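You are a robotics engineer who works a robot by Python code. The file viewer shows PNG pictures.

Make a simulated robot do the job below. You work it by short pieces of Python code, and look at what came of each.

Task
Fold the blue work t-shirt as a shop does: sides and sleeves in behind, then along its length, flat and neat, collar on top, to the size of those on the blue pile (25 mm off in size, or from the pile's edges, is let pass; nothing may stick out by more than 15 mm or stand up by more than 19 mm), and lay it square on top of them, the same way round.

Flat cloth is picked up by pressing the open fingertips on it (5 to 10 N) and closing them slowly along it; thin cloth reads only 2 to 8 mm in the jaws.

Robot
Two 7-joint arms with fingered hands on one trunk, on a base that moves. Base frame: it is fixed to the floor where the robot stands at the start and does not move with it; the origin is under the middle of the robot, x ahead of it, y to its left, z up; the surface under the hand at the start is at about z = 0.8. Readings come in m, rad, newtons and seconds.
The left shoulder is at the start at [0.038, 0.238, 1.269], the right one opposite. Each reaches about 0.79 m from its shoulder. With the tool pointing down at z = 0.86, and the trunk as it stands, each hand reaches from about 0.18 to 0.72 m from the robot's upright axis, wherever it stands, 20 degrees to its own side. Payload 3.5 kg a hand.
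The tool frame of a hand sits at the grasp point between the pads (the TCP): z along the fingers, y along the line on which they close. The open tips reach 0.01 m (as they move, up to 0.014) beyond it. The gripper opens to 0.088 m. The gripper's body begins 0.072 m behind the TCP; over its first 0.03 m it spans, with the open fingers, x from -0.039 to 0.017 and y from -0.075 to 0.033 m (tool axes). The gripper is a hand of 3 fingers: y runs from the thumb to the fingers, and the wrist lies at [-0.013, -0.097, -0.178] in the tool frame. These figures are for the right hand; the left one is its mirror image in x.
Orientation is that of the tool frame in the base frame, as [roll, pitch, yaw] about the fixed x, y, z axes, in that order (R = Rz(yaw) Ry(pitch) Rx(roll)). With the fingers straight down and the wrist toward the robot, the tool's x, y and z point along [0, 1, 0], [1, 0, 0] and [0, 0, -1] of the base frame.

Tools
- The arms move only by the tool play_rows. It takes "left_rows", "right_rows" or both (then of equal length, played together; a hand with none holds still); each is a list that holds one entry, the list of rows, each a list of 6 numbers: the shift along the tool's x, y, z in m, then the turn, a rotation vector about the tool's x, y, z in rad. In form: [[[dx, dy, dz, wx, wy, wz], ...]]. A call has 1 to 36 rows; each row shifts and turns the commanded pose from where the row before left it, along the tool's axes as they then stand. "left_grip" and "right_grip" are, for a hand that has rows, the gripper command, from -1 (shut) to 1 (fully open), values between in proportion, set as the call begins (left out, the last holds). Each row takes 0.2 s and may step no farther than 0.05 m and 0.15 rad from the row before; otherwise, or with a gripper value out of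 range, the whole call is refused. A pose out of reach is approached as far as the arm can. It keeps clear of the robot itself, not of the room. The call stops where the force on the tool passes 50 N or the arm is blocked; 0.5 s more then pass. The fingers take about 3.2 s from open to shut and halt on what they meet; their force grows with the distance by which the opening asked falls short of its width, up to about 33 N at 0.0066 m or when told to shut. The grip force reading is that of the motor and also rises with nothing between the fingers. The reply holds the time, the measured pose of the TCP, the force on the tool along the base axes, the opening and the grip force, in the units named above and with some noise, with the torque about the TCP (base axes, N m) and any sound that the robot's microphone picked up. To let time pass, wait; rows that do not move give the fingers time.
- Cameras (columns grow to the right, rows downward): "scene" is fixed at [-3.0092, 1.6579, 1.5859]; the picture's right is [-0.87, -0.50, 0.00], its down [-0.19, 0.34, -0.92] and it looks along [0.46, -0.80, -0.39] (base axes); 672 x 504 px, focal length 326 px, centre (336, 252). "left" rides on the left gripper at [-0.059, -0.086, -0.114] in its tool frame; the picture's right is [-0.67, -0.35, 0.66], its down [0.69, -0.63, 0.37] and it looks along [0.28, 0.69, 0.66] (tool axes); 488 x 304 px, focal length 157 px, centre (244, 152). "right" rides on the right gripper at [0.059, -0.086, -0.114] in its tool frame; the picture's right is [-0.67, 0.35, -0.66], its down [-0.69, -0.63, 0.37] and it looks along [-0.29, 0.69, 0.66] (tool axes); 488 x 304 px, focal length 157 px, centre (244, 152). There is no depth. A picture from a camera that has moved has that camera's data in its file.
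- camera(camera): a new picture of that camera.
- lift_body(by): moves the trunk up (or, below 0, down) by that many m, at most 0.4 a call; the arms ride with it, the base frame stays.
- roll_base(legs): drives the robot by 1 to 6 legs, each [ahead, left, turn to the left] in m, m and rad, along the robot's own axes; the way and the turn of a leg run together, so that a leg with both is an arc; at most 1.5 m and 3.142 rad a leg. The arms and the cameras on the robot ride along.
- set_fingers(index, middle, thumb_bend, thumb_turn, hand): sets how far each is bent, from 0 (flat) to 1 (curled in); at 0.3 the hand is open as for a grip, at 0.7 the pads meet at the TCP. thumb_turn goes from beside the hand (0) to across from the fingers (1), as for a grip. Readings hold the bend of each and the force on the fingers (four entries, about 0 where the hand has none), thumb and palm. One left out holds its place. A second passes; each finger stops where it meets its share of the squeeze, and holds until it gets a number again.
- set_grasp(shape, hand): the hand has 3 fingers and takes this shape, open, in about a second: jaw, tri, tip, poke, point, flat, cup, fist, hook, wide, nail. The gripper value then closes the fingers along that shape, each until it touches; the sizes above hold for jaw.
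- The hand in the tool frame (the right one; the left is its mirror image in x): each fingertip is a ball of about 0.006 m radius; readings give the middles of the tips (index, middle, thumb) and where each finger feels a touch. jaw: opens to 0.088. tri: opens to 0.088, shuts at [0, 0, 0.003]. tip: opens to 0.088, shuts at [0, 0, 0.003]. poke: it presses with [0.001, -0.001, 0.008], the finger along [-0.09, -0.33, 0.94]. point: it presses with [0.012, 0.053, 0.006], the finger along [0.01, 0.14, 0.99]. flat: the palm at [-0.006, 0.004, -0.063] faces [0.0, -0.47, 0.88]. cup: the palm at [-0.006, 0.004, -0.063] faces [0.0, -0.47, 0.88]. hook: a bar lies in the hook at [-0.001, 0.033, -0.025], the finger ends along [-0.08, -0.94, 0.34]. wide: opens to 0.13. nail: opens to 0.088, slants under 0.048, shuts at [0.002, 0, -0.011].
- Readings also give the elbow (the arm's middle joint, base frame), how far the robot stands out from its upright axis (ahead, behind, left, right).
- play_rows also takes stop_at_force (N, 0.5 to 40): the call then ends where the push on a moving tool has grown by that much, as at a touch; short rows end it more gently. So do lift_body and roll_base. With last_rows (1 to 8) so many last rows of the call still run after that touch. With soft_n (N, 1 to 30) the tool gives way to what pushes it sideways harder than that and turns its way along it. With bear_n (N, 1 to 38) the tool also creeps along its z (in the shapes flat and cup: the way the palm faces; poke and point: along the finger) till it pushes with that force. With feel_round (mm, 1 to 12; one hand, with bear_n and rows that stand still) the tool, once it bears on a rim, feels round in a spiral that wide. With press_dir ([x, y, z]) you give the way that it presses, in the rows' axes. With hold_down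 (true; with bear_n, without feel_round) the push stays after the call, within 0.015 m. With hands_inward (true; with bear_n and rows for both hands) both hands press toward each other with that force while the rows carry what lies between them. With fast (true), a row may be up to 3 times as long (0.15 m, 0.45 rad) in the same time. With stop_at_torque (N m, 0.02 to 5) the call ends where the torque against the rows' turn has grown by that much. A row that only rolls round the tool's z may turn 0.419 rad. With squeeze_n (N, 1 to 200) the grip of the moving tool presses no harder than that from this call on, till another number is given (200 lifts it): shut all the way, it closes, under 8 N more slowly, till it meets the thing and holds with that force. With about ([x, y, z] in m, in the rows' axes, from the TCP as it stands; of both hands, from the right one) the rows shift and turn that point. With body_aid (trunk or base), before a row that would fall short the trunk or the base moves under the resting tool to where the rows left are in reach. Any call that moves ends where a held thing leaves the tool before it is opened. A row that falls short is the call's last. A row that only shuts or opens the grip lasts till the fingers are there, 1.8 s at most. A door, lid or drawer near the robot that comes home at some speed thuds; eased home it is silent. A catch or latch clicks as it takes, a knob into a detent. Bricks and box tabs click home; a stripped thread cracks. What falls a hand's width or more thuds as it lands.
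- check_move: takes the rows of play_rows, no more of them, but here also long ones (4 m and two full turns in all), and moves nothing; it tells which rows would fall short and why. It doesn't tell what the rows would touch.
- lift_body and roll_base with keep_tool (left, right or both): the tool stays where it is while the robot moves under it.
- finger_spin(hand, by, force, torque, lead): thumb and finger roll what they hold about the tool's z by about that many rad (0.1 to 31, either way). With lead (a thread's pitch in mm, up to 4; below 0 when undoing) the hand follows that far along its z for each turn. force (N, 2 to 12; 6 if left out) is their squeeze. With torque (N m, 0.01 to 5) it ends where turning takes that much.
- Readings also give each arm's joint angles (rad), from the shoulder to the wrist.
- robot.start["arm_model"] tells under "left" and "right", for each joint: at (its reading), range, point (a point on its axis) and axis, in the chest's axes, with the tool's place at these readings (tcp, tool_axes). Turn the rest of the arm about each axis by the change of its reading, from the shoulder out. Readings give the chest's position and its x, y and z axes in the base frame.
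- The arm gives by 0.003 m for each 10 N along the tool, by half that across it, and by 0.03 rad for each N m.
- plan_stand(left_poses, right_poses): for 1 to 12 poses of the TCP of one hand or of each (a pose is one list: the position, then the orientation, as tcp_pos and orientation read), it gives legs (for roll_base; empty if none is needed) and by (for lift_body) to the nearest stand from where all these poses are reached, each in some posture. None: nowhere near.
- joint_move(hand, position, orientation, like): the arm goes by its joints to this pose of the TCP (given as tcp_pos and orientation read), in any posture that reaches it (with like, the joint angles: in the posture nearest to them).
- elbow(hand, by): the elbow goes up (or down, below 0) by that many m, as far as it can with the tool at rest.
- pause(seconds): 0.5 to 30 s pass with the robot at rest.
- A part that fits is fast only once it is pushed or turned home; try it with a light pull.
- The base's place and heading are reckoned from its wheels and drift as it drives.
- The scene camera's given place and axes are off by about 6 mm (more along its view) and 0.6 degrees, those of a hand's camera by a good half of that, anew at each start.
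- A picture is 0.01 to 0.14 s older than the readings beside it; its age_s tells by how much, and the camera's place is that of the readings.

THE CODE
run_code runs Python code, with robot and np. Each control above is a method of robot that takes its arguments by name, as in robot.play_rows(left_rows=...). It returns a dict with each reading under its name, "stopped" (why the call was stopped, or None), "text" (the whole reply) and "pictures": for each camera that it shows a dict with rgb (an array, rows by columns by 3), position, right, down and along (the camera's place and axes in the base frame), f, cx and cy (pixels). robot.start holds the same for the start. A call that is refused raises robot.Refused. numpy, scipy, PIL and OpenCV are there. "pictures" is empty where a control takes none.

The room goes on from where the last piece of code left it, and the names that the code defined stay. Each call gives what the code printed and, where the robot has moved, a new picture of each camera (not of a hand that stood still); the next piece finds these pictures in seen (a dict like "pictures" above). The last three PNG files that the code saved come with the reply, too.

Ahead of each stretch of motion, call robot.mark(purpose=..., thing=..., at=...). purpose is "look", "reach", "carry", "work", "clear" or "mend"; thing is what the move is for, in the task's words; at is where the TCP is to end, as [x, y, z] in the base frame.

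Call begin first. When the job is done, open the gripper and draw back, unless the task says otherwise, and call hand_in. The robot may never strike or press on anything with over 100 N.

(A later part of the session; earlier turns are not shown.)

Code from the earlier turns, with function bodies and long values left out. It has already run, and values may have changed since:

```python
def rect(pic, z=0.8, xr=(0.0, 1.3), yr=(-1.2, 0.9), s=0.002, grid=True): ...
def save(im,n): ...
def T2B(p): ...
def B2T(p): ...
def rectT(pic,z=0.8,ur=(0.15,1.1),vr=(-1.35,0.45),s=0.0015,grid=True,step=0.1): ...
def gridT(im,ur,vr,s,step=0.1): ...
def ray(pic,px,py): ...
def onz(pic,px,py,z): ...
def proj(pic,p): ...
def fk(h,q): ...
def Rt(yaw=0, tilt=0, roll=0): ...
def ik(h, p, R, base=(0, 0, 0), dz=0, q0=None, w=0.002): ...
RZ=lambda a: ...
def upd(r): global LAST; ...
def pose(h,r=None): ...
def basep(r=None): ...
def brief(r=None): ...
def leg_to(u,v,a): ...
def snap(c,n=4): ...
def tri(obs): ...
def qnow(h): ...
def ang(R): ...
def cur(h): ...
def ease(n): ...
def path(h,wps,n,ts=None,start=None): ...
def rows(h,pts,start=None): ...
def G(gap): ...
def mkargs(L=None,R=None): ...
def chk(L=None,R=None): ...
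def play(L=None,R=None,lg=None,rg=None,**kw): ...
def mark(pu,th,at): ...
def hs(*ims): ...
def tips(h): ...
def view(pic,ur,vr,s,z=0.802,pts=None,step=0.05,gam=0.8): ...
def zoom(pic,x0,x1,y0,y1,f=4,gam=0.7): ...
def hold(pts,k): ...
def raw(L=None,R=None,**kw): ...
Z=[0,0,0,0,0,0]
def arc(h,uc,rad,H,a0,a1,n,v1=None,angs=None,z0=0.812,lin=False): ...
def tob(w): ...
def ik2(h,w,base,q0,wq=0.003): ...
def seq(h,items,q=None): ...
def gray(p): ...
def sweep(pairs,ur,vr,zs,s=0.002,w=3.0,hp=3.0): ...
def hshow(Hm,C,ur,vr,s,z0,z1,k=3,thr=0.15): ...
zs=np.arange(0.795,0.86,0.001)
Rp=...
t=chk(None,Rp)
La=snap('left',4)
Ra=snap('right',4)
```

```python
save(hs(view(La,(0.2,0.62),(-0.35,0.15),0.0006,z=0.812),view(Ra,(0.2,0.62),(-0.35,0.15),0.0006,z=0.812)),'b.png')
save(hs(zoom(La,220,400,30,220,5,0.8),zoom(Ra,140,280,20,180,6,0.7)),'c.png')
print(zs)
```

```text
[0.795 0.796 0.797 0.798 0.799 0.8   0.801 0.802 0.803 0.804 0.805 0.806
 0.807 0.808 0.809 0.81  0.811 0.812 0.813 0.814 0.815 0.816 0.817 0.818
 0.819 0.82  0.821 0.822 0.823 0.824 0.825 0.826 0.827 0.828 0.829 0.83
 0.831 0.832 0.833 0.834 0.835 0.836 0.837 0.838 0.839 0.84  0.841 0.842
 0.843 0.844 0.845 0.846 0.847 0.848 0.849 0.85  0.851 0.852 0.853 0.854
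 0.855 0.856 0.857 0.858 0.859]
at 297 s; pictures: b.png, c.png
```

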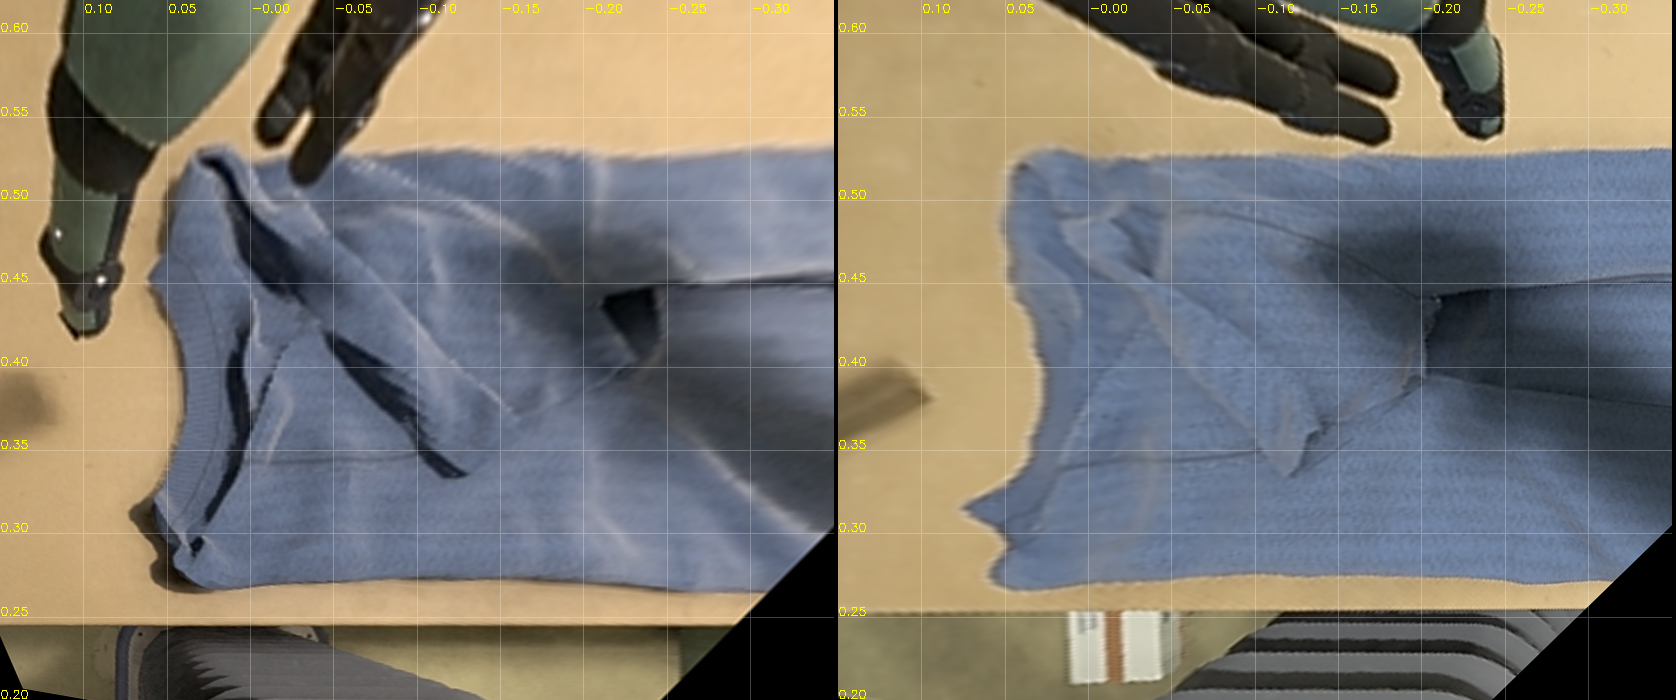

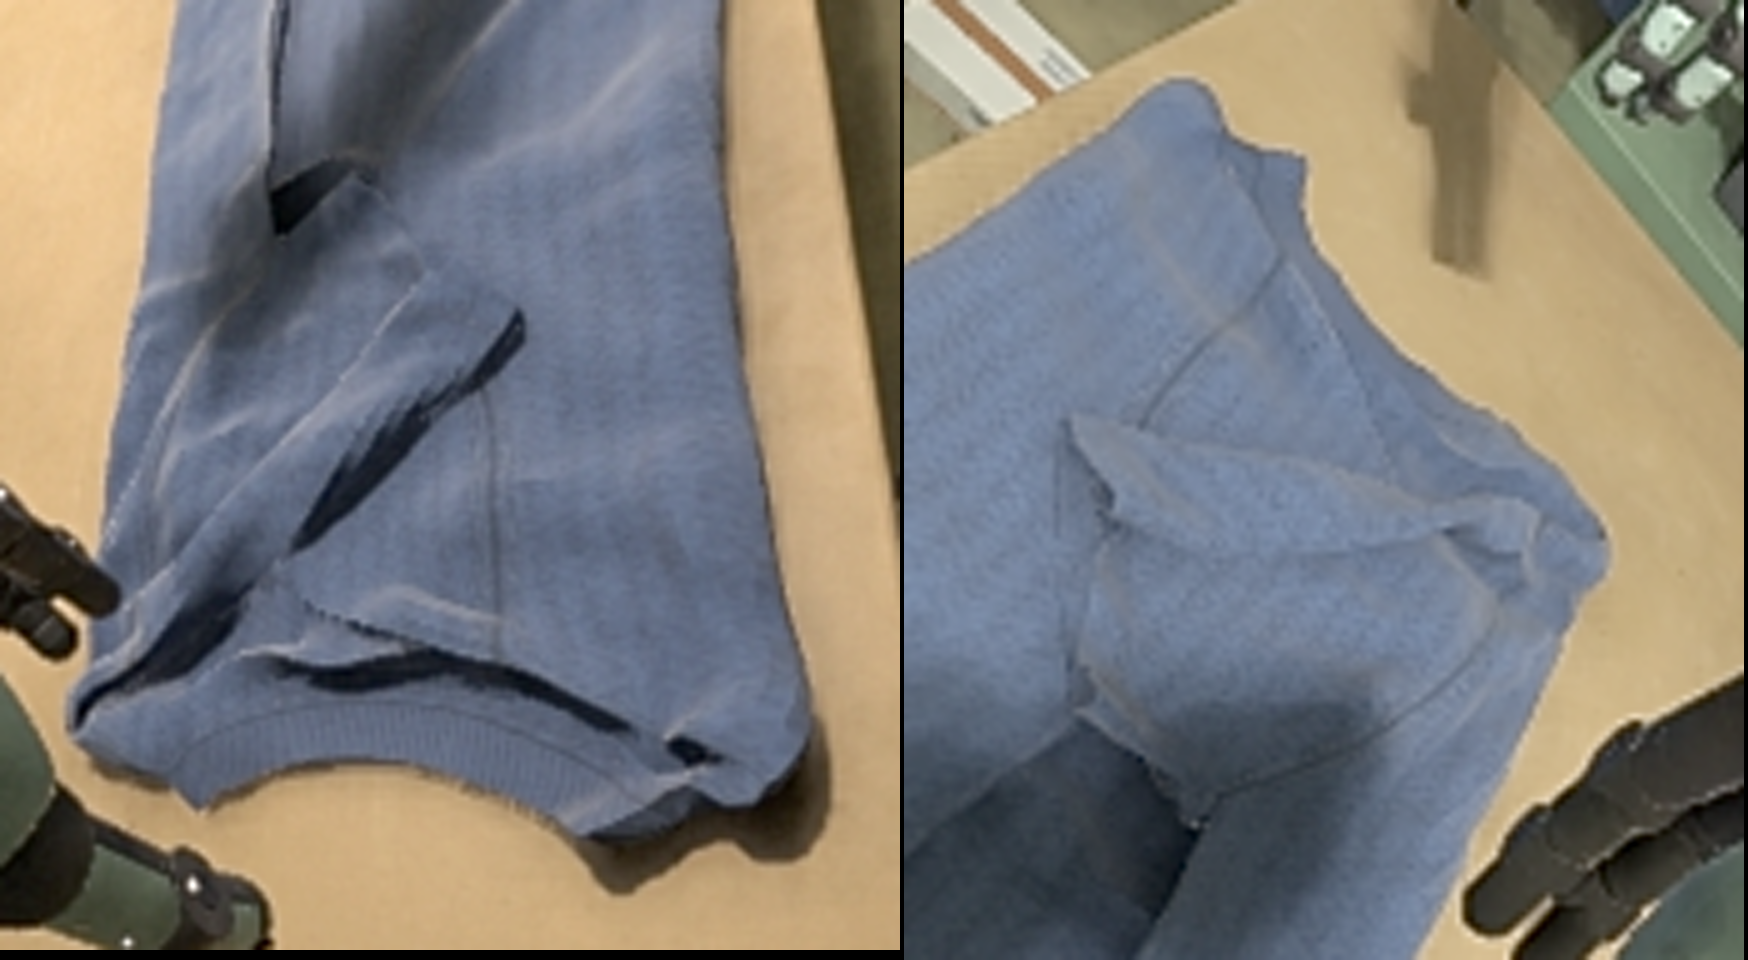

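```python
def LA(x,y): return (La,220+x/5,30+y/5)
def RA(x,y): return (Ra,140+(x-904)/6,20+y/6)
for nm,a,b in [('cuff fold corner',(520,312),(1068,415)),('cuff tip',(428,272),(1112,492)),('near collar tip',(578,835),(1305,157)),('near shoulder',(755,803),(1180,80)),('far collar tip',(200,808),(1490,412)),('far shoulder',(70,715),(1607,545)),('armpit',(275,232),(1197,822)),('cuff low',(355,172),(1075,710)),('seam/top near sleeve',(502,662),(1283,255))]:
    print(nm,tri([LA(*a),RA(*b)]).round(4))
ur,vr=(0.24,0.56),(-0.30,0.10)
Hm,C=sweep([(La,Ra)],ur,vr,zs)
save(hshow(Hm,C,ur,vr,0.002,0.8,0.85,k=4),'h.png')
```

```text
cuff fold corner [ 0.3344 -0.1242  0.818 ]
cuff tip [ 0.362  -0.1452  0.8301]
near collar tip [0.3191 0.0584 0.8236]
near shoulder [0.275  0.0442 0.8165]
far collar tip [0.4487 0.0585 0.806 ]
far shoulder [0.5213 0.0255 0.8204]
armpit [ 0.4399 -0.2105  0.8162]
cuff low [ 0.3944 -0.2106  0.8298]
seam/top near sleeve [0.34   0.0067 0.8197]
at 297 s; pictures: h.png
```

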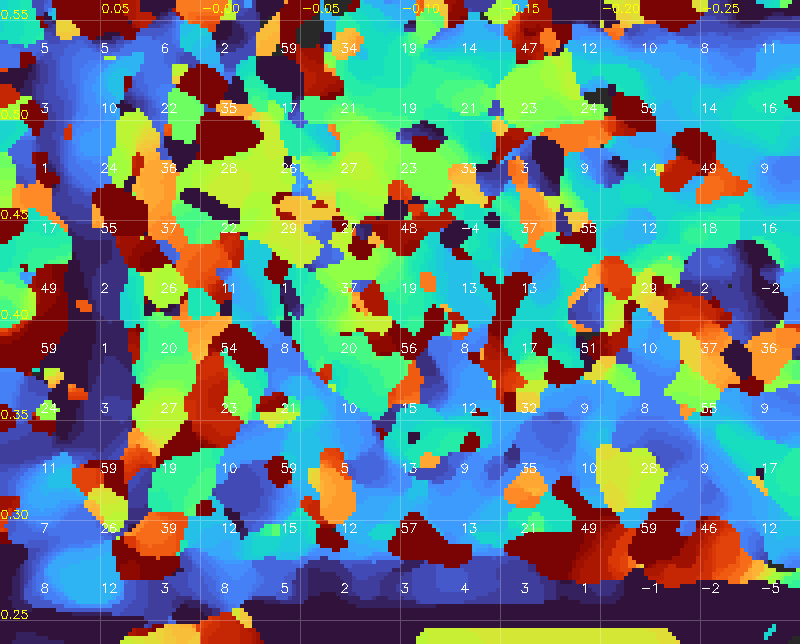

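```python
A=np.array([0.334,-0.124]); d=np.array([0.8,0.6]); n=np.array([-0.6,0.8])
P=lambda dd,nn,z,y=0.64: [*(A+dd*d+nn*n),z,y,0,0]
mark('mend','far sleeve of the blue work t-shirt',P(0.065,0.06,0.83))
R1=path('right',[P(0.065,-0.075,0.865,0.72),P(0.065,-0.056,0.8265)],11)
R2=path('right',[P(0.065,-0.03,0.8255),P(0.065,0.0,0.8255),P(0.065,0.05,0.8235),P(0.065,0.062,0.826),P(0.068,0.066,0.87)],16,start=R1[-1],ts=[0,.2,.38,.72,.82,1])
R=np.vstack([R1,R2])
t=chk(None,R)
if 'short' not in t: play(None,R,rg=0.07,squeeze_n=12)
Lb=snap('left',4); Rb=snap('right',4)
save(hs(zoom(Lb,220,400,30,220,5,0.8),zoom(Rb,100,400,20,304,3,0.7)),'c.png')
```

```text
right_rows max step 0.026 0.111
every row is in reach
right fingertips at the last pose, as now bent (base frame): [[0.341, 0.111, 0.868], [0.353, 0.103, 0.866], [0.328, 0.082, 0.868]]
t 302.7 stopped None base [ 0.004 -0.107 -0.008] chest z 1.1813
left [0.3699 0.0604 0.9592] roll,tilt,yaw [-0.003 -0.105 -0.85 ] F [-1.  -0.1 -0.8] gap 0.0661 gf 0.0 ff [0.0, 0.1, 0.0, 0.0, 0.0, 0.0] elb [0.203 0.379 1.085] q [0.668, 1.141, -0.553, 2.396, 1.62, -1.559, 0.831]
right [ 0.3489 -0.0295  0.8702] roll,tilt,yaw [ 0.    -0.004  0.635] F [-0.6 -0.4  1.2] gap 0.0711 gf 0.0 ff [0.0, 0.1, 0.0, 0.0, 0.0, 0.0] elb [ 0.235 -0.358  0.936] q [0.695, 0.187, -1.009, 2.035, 0.843, -1.941, 1.351]
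at 303 s; pictures: scene, right, c.png
```

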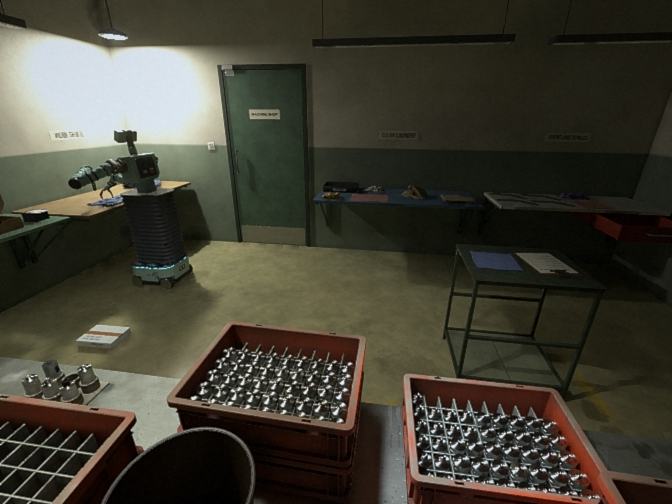

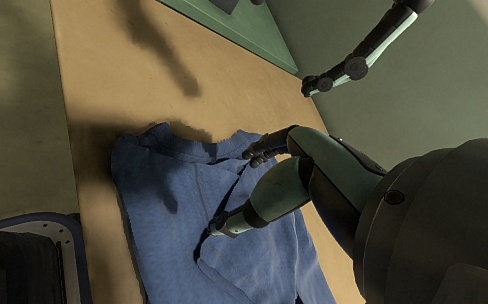

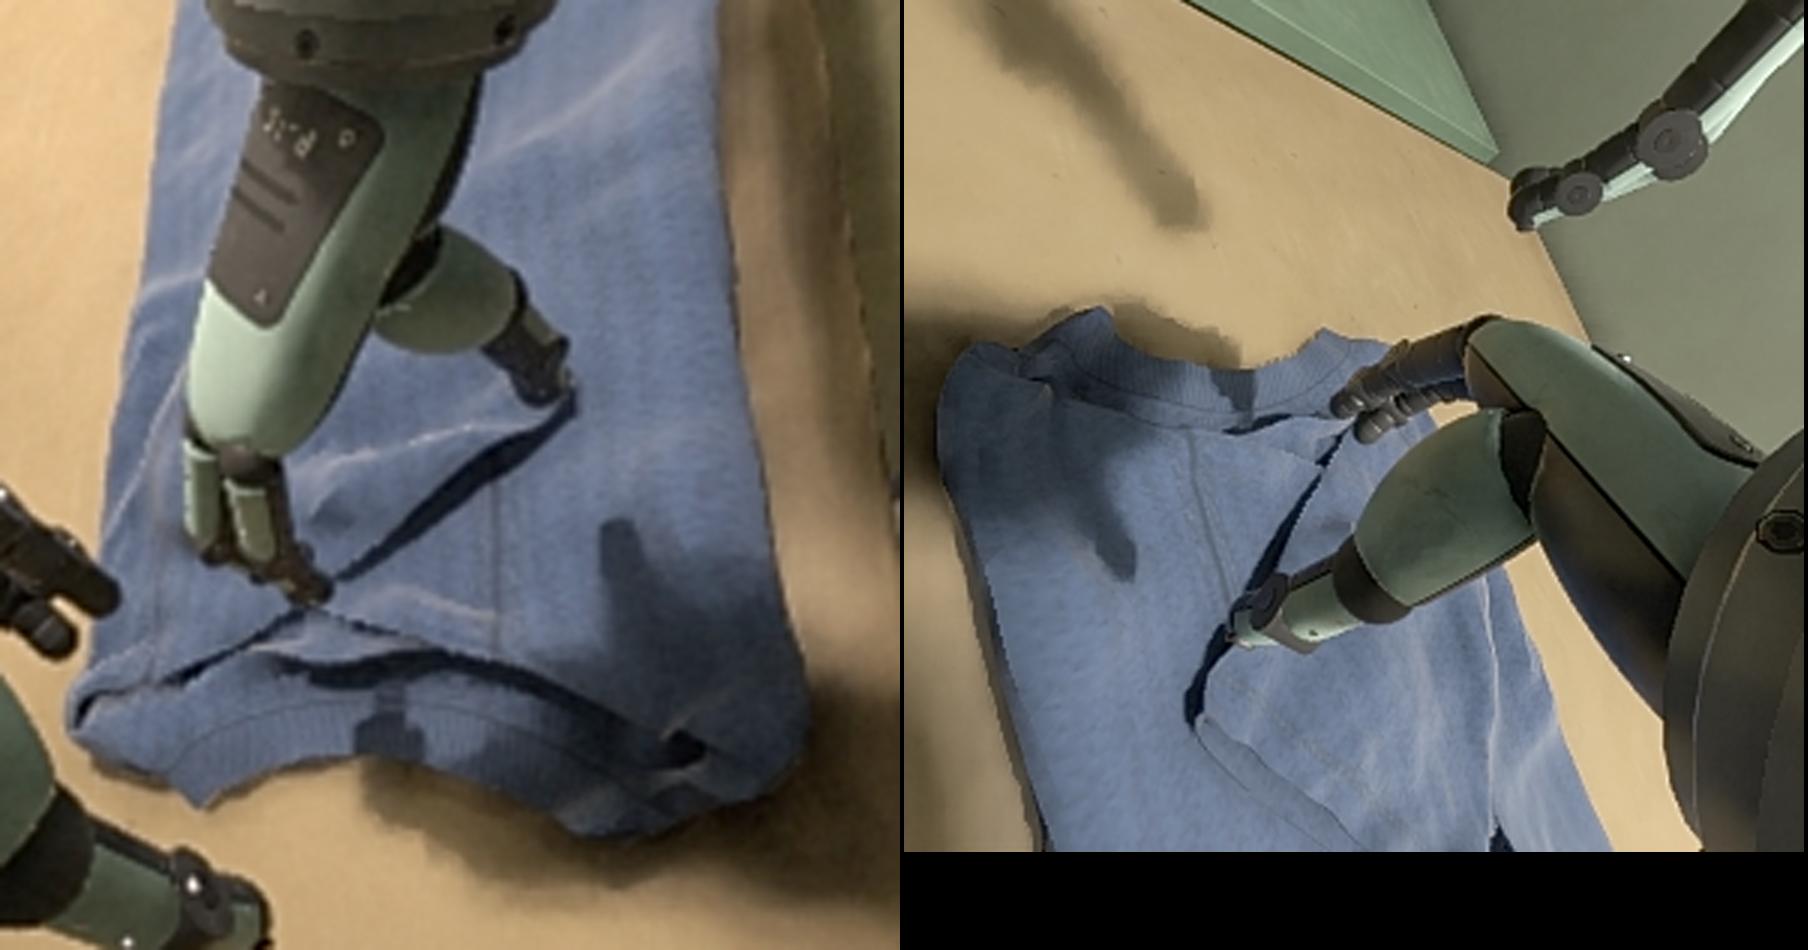

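```python
mark('reach','blue work t-shirt, lower back',[0.40,-0.36,0.90])
R=path('right',[[0.365,-0.09,0.93,0.75,0,0],[0.385,-0.2,0.94,1.0,0,0]],9)
t=chk(None,R)
if 'short' not in t: play(None,R)
R1p=snap('right',4)
R=path('right',[[0.40,-0.30,0.92,1.1,0,0]],6)
play(None,R)
R2p=snap('right',4); Lb=snap('left',4)
ur,vr=(0.24,0.56),(-0.26,0.10)
Hm,C=sweep([(R1p,R2p)],ur,vr,zs)
save(hs(hshow(Hm,C,ur,vr,0.002,0.8,0.85,k=4),view(Lb,ur,vr,0.0005,z=0.812)),'h.png')
save(hs(zoom(Lb,220,400,30,220,5,0.8),zoom(R1p,100,330,20,250,4,0.7)),'c.png')
```

```text
right_rows max step 0.027 0.06
every row is in reach
right fingertips at the last pose, as now bent (base frame): [[0.435, -0.01, 0.937], [0.449, -0.014, 0.936], [0.423, -0.092, 0.937]]
t 304.9 stopped None base [ 0.004 -0.107 -0.008] chest z 1.1811
left [0.3699 0.0596 0.9597] roll,tilt,yaw [-0.002 -0.105 -0.85 ] F [ 0.5  0.4 -0.3] gap 0.0661 gf 0.1 ff [0.0, 0.0, 0.1, 0.1, 0.0, 0.1] elb [0.203 0.379 1.085] q [0.668, 1.143, -0.552, 2.398, 1.62, -1.559, 0.831]
right [ 0.3854 -0.2007  0.9399] roll,tilt,yaw [0.002 0.009 1.004] F [-0.3  1.3  1.3] gap 0.0711 gf 0.1 ff [0.0, 0.1, 0.0, 0.1, 0.0, 0.0] elb [ 0.223 -0.522  0.997] q [0.637, 0.744, -0.552, 2.285, 1.482, -1.698, 0.688]
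t 306.6 stopped None base [ 0.004 -0.107 -0.008] chest z 1.1814
left [0.37   0.0594 0.9597] roll,tilt,yaw [-0.002 -0.105 -0.85 ] F [ 0.5  0.5 -0.4] gap 0.0661 gf 0.1 ff [0.0, 0.0, 0.0, 0.0, 0.1, 0.0] elb [0.203 0.379 1.085] q [0.667, 1.141, -0.552, 2.396, 1.62, -1.559, 0.829]
right [ 0.3997 -0.2999  0.9207] roll,tilt,yaw [ 0.002 -0.006  1.096] F [-0.8  2.   1.8] gap 0.0711 gf 0.1 ff [0.1, 0.1, 0.1, 0.1, 0.0, 0.0] elb [ 0.164 -0.576  1.013] q [0.433, 0.934, -0.323, 2.173, 1.707, -1.557, 0.208]
at 307 s; pictures: scene, right, h.png, c.png
```

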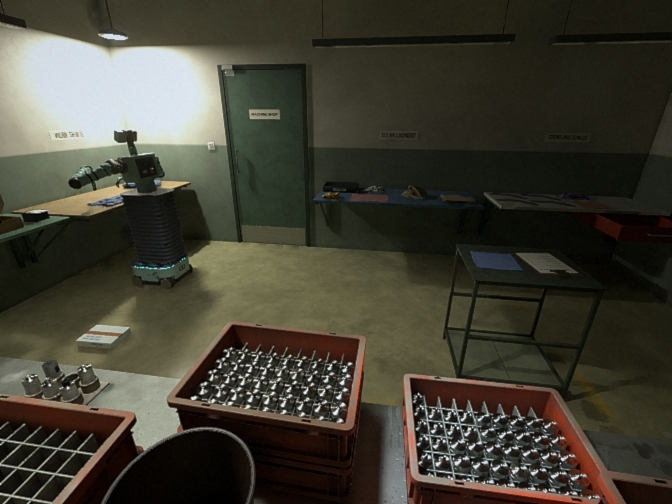

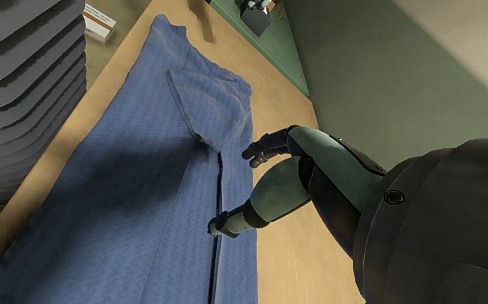

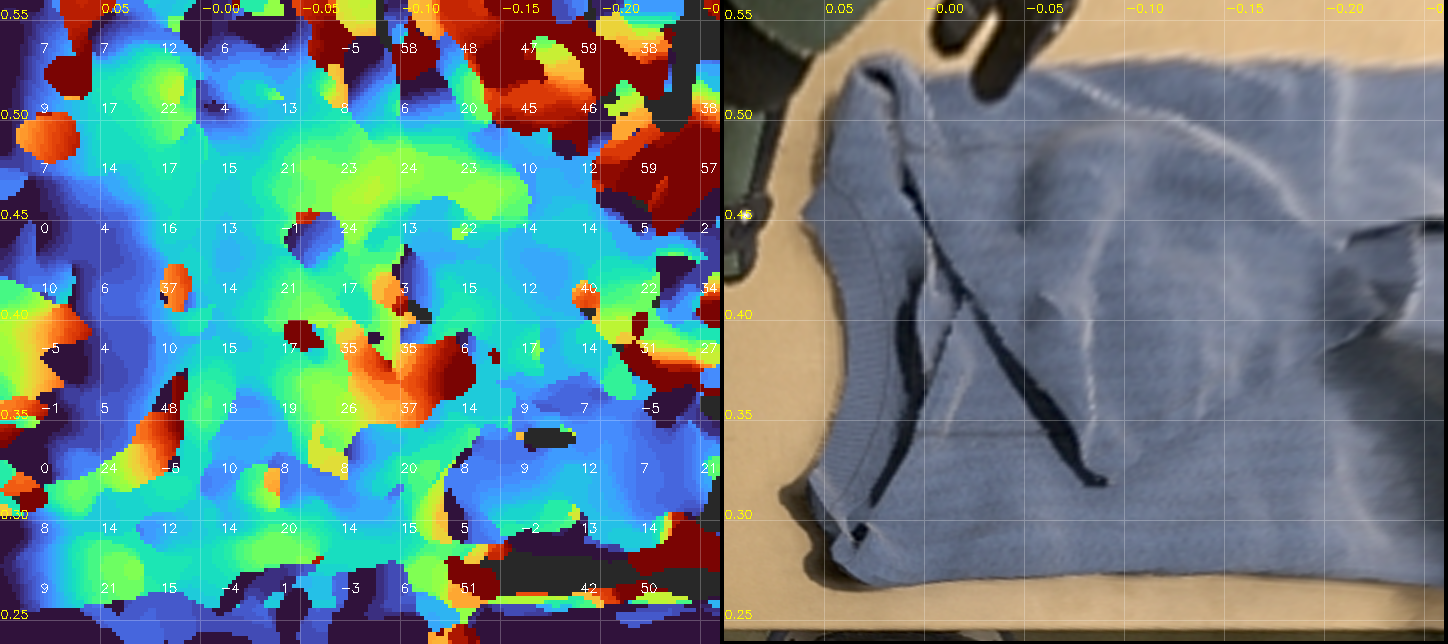

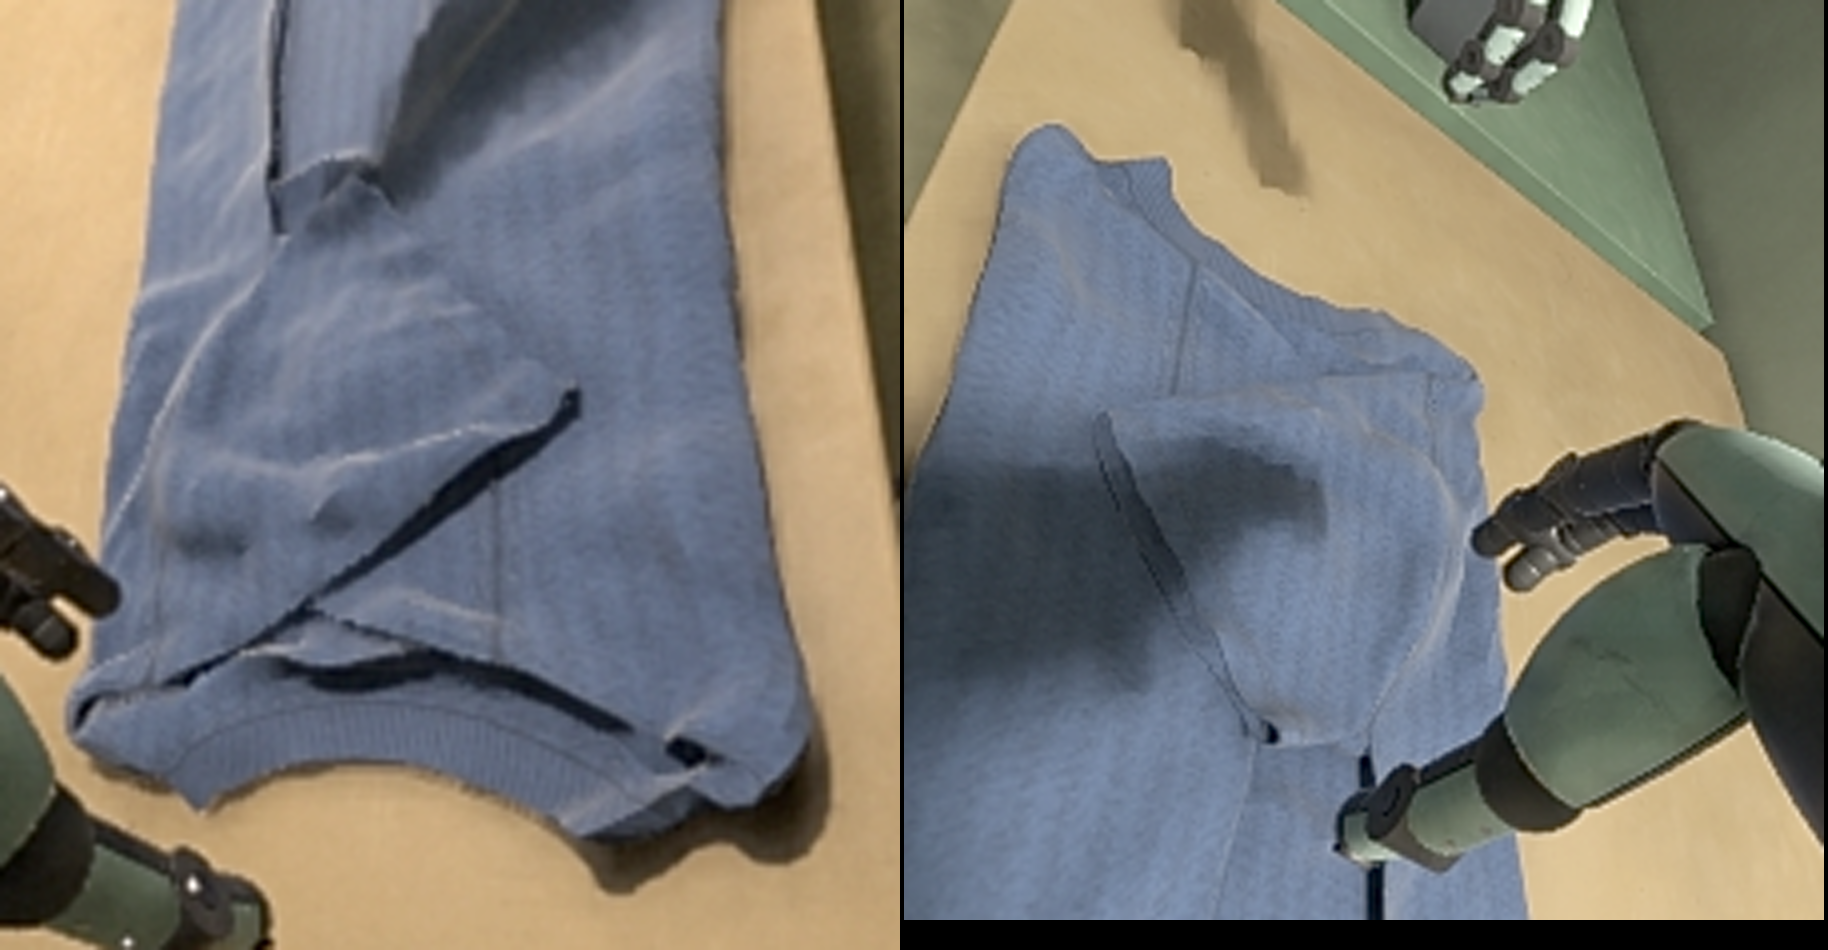

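```python
mark('work','collar of the blue work t-shirt',[0.385,0.062,0.811])
L=path('left',[[0.384,0.033,0.86,-0.1,0,0],[0.385,0.031,0.8125,0,0,0]],12)
R=path('right',[[0.408,-0.335,0.86,1.25,0,0],[0.41,-0.34,0.8135,1.3,0,0]],12)
t=chk(L,R)
if 'short' not in t:
    play(L,R)
    p=snap('left',3)
    print(tips('left').round(4))
    save(hs(zoom(p,100,400,20,304,3,0.7)),'c.png')
```

```text
left_rows max step 0.017 0.114
right_rows max step 0.013 0.026
every row is in reach
left fingertips at the last pose, as now bent (base frame): [[0.387, 0.174, 0.808], [0.382, 0.188, 0.809], [0.312, 0.151, 0.809]]
right fingertips at the last pose, as now bent (base frame): [[0.496, -0.132, 0.81], [0.51, -0.132, 0.809], [0.508, -0.215, 0.81]]
t 309.4 stopped None base [ 0.005 -0.107 -0.008] chest z 1.1811
left [0.3846 0.0317 0.8121] roll,tilt,yaw [ 0.005  0.004 -0.005] F [ 0.7 -0.4  1.1] gap 0.0661 gf 0.1 ff [0.0, 0.0, 0.1, 0.0, 0.0, 0.0] elb [0.169 0.305 0.959] q [0.429, 0.735, -0.888, 2.238, 0.684, -1.833, 1.747]
right [ 0.4102 -0.3395  0.8128] roll,tilt,yaw [0.004 0.004 1.3  ] F [2.  0.1 2.5] gap 0.0711 gf 0.1 ff [0.0, 0.0, 0.0, 0.0, 0.0, 0.1] elb [ 0.134 -0.554  0.972] q [0.3, 0.801, -0.312, 1.843, 1.74, -1.497, -0.41]
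[[0.4233 0.0263 0.8077]
 [0.4238 0.0409 0.8091]
 [0.3448 0.0312 0.809 ]]
at 310 s; pictures: scene, right, left, c.png
```

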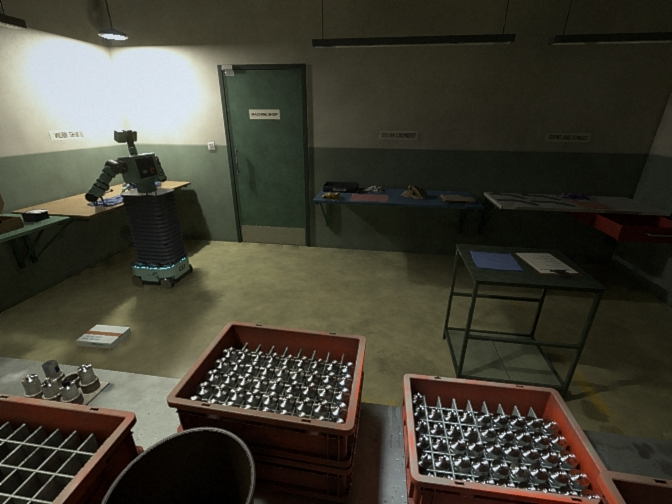

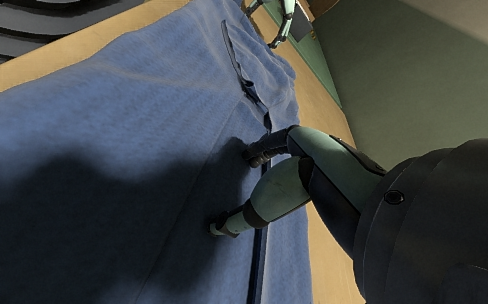

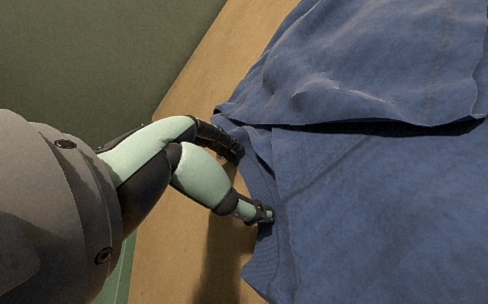

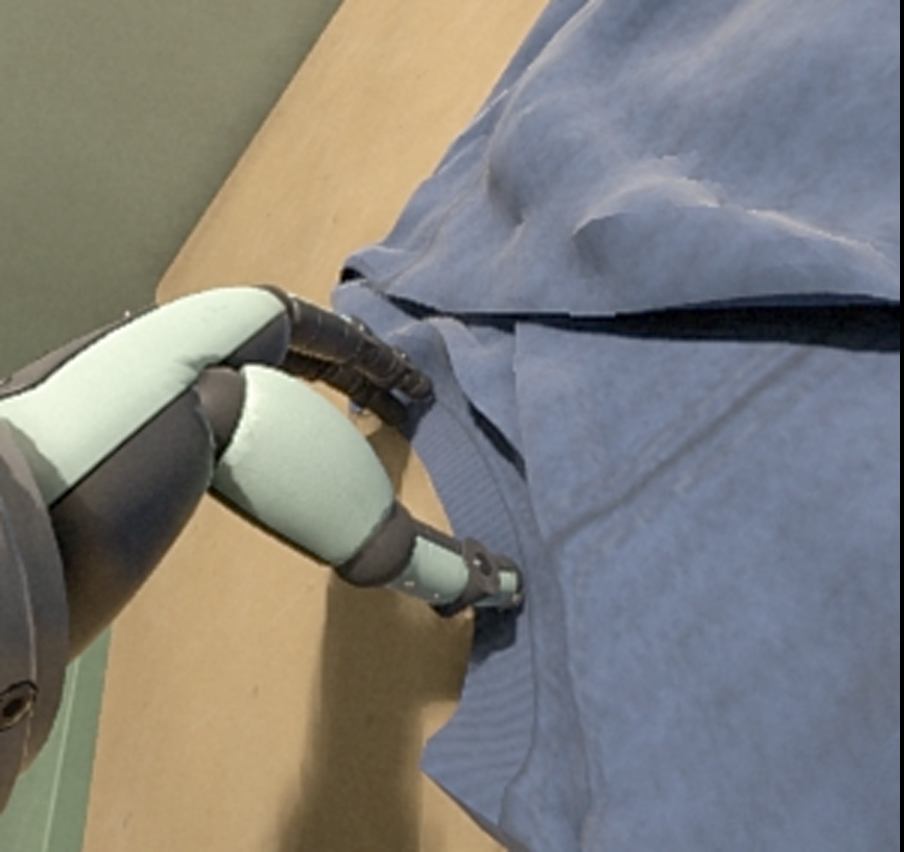

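```python
raw([[0,0,.001,0,0,0]]*2+[Z]*2+[[0.003,0,0,0,0,0]]*8+[Z],[[0,0,.001,0,0,0]]*2+[Z]*11,bear_n=4.5)
p=snap('left',3); q=snap('right',3)
save(hs(zoom(p,100,400,20,304,3,0.7),zoom(q,100,330,0,230,4,0.7)),'c.png')
```

```text
t 312.6 stopped None base [ 0.004 -0.107 -0.008] chest z 1.1812
left [0.3848 0.0543 0.8104] roll,tilt,yaw [ 0.002  0.006 -0.   ] F [ 1.7 -2.3  6.1] gap 0.0661 gf 0.0 ff [0.1, 0.1, 0.0, 0.0, 0.0, 0.1] elb [0.159 0.325 0.972] q [0.4, 0.813, -0.86, 2.251, 0.675, -1.745, 1.714]
right [ 0.4102 -0.3404  0.8117] roll,tilt,yaw [0.002 0.004 1.3  ] F [ 0.3 -0.3  4.5] gap 0.0716 gf 0.1 ff [0.0, 0.0, 0.1, 0.1, 0.0, 0.0] elb [ 0.134 -0.554  0.972] q [0.3, 0.799, -0.314, 1.836, 1.74, -1.496, -0.415]
at 313 s; pictures: scene, left, c.png
```

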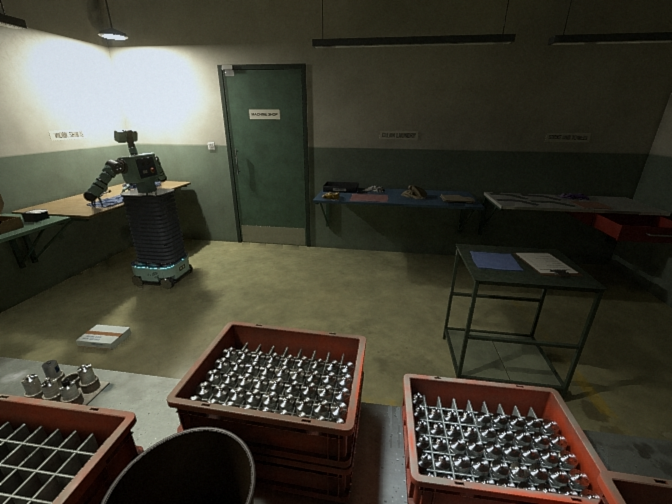

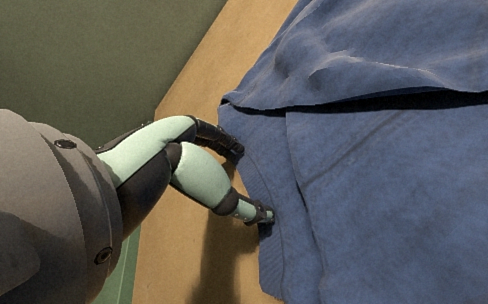

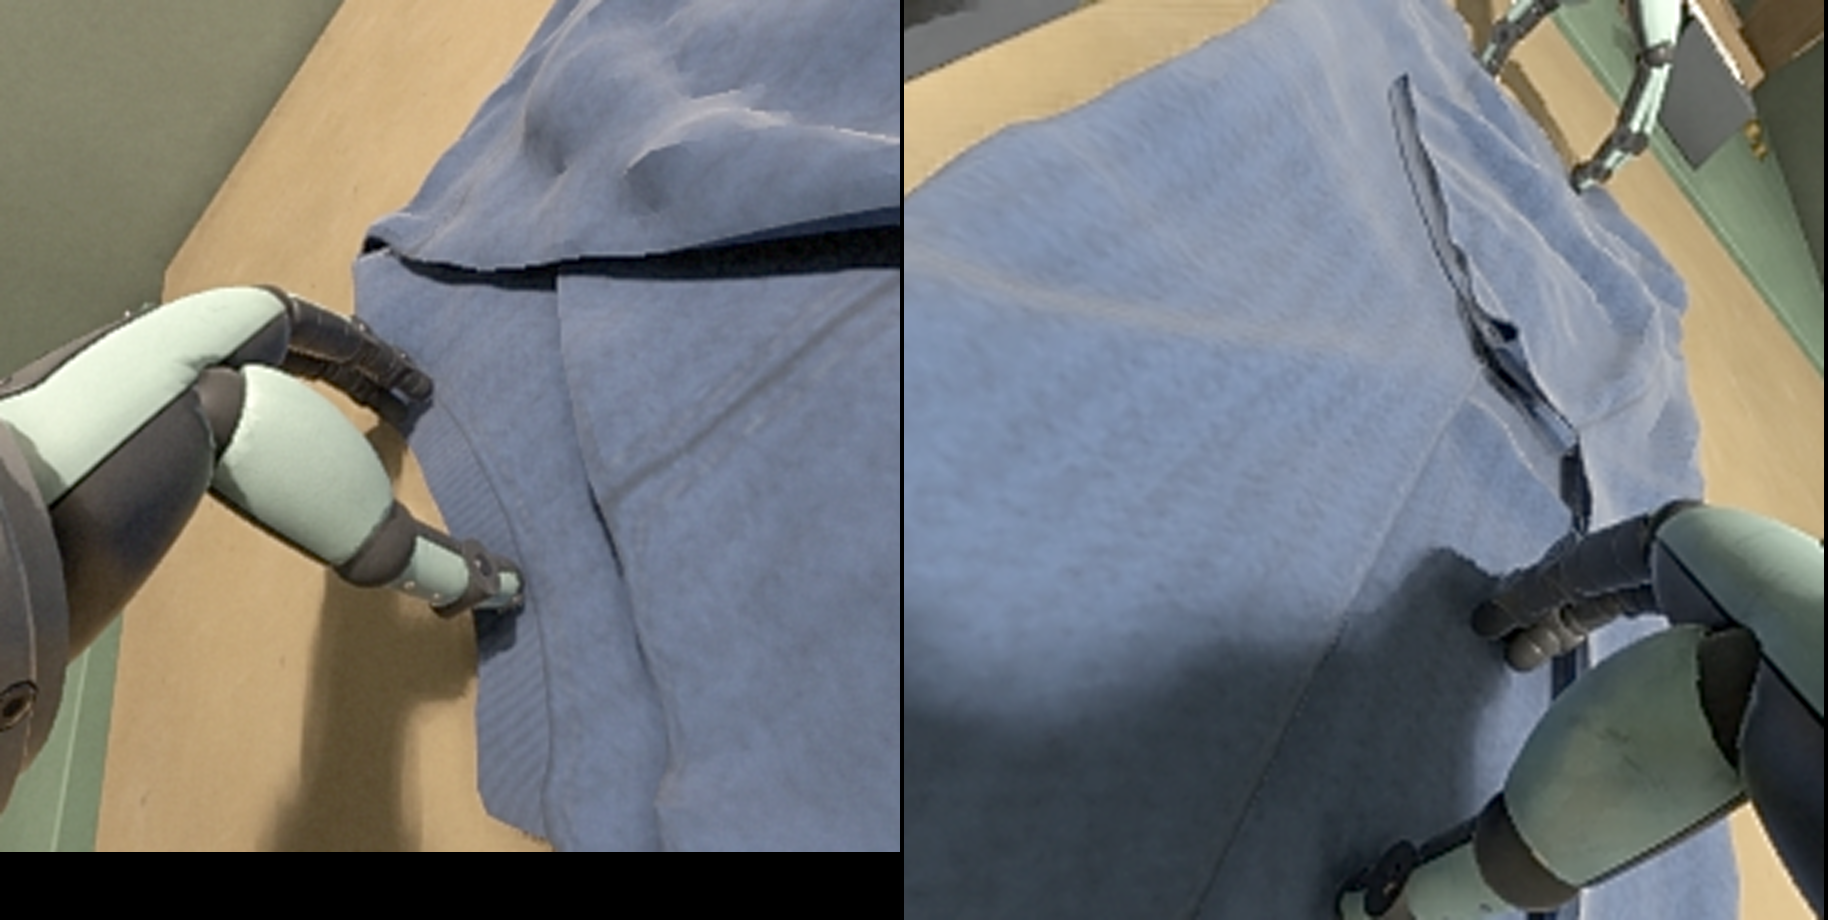

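```python
raw([[0.003,0,0,0,0,0]]*4+[Z],[Z]*5,bear_n=4.5)
p=snap('left',3); q=snap('right',3)
save(hs(zoom(p,100,400,20,304,3,0.7),zoom(q,100,330,0,230,4,0.7)),'c.png')
```

```text
t 314.3 stopped None base [ 0.005 -0.107 -0.008] chest z 1.1812
left [0.385  0.0669 0.8108] roll,tilt,yaw [ 0.002  0.006 -0.   ] F [ 0.8 -1.8  3.9] gap 0.0661 gf 0.0 ff [0.0, 0.1, 0.1, 0.0, 0.1, 0.0] elb [0.154 0.335 0.979] q [0.386, 0.855, -0.845, 2.262, 0.675, -1.703, 1.696]
right [ 0.4104 -0.3402  0.8117] roll,tilt,yaw [0.002 0.004 1.3  ] F [1.2 0.3 4.2] gap 0.0716 gf 0.1 ff [0.0, 0.0, 0.0, 0.1, 0.0, 0.1] elb [ 0.134 -0.554  0.972] q [0.3, 0.799, -0.314, 1.836, 1.738, -1.496, -0.414]
at 314 s; pictures: scene, left, c.png
```

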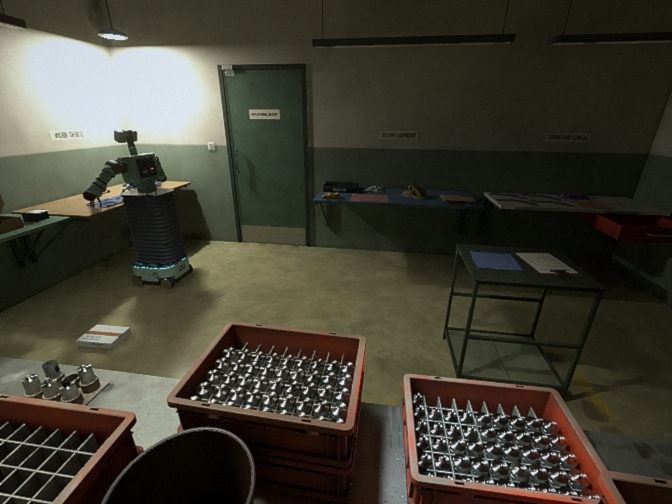

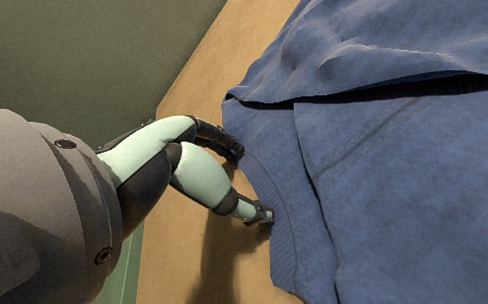

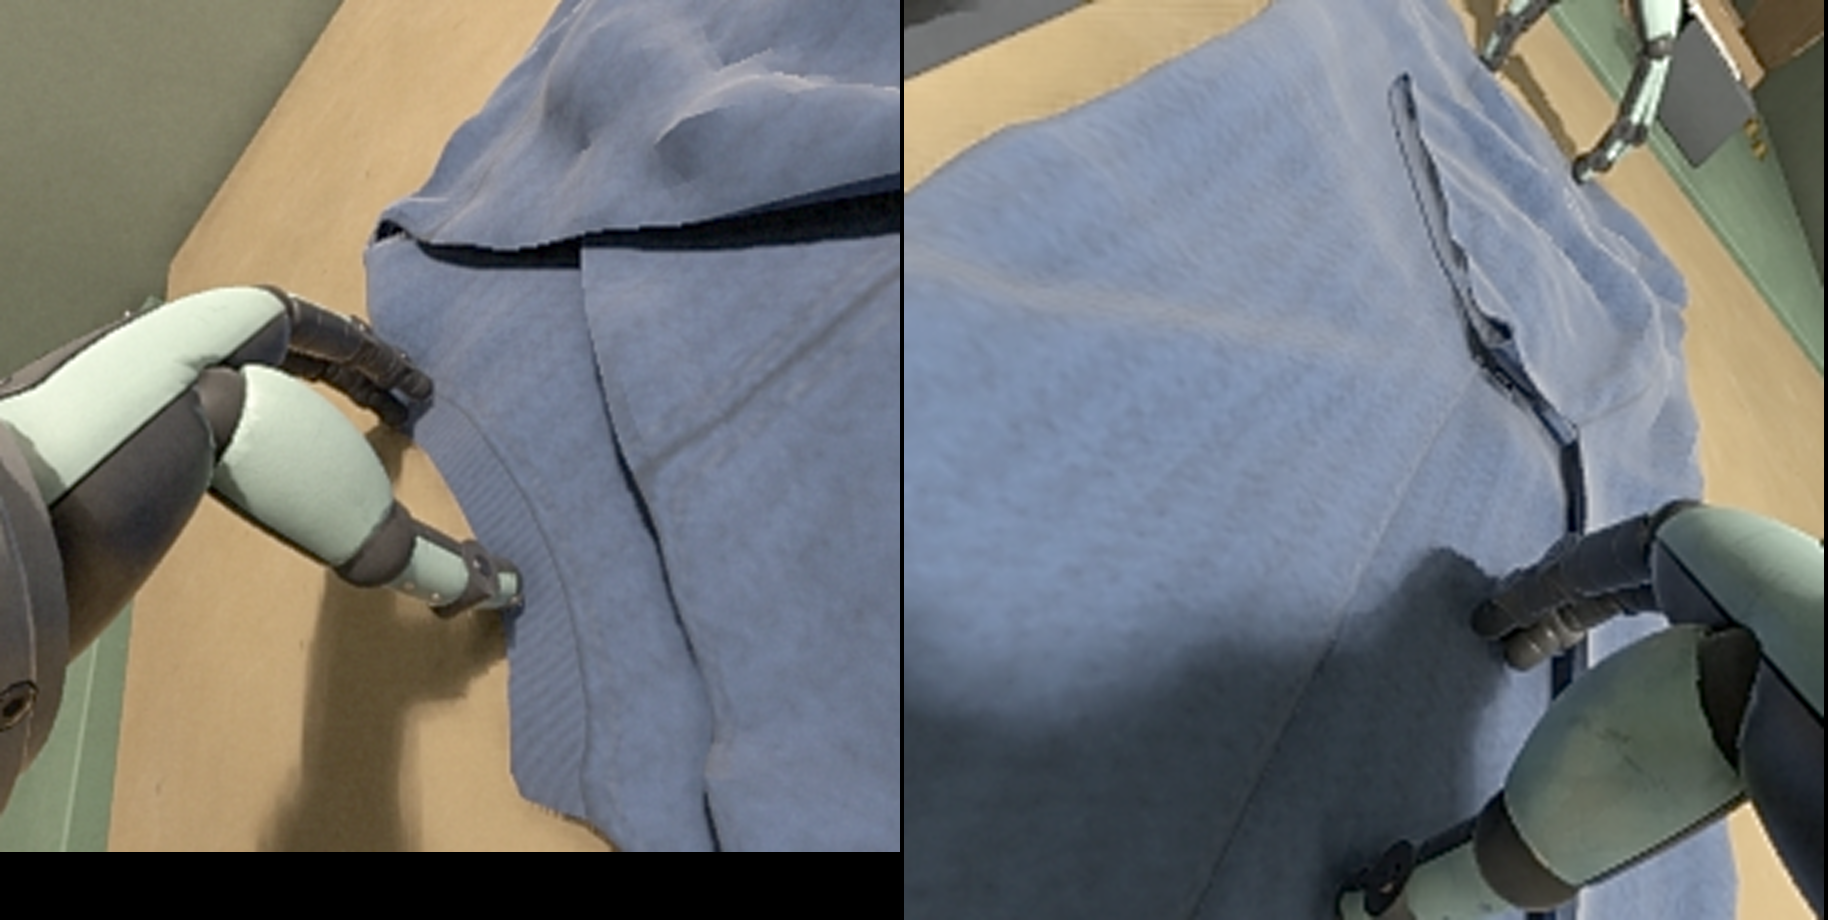

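```python
mark('reach','side folds of the blue work t-shirt',[0.30,-0.09,0.87])
L=path('left',[[0.385,0.07,0.86,-0.05,0,0],[0.36,0.05,0.93,-0.7,-0.05,0],[0.35,0.04,0.94,-0.9,-0.05,0]],12)
R=path('right',[[0.412,-0.338,0.86,1.3,0,0],[0.46,-0.27,0.93,1.45,0,0],[0.47,-0.25,0.94,1.5,0,0]],12)
t=chk(L,R)
if 'short' not in t:
    play(L,R,lg=0.08,rg=0.08)
    La=snap('left',4); Ra=snap('right',4)
    save(hs(view(La,(0.2,0.6),(-0.4,0.12),0.0006,z=0.81),view(Ra,(0.2,0.6),(-0.4,0.12),0.0006,z=0.81)),'b.png')
    save(hs(zoom(La,180,440,0,260,3.5,0.8),zoom(Ra,60,300,20,280,3.5,0.7)),'c.png')
```

```text
left_rows max step 0.017 0.142
right_rows max step 0.023 0.035
every row is in reach
left fingertips at the last pose, as now bent (base frame): [[0.344, 0.138, 0.933], [0.351, 0.15, 0.932], [0.279, 0.183, 0.938]]
right fingertips at the last pose, as now bent (base frame): [[0.511, -0.029, 0.936], [0.524, -0.025, 0.936], [0.539, -0.107, 0.936]]
t 317.2 stopped None base [ 0.004 -0.107 -0.008] chest z 1.1809
left [0.3508 0.0413 0.9384] roll,tilt,yaw [-0.004 -0.055 -0.904] F [ 0.3  1.3 -2.8] gap 0.0803 gf 0.2 ff [0.0, 0.0, 0.1, 0.1, 0.0, 0.0] elb [0.196 0.38  1.078] q [0.632, 1.145, -0.644, 2.459, 1.459, -1.428, 0.801]
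right [ 0.4693 -0.2483  0.9386] roll,tilt,yaw [ 0.    -0.002  1.499] F [0.8 1.1 1. ] gap 0.0795 gf 0.1 ff [0.0, 0.0, 0.0, 0.0, 0.0, 0.0] elb [ 0.259 -0.519  1.033] q [0.806, 0.773, -0.504, 1.766, 1.991, -1.709, -0.159]
at 317 s; pictures: scene, right, left, b.png, c.png
```

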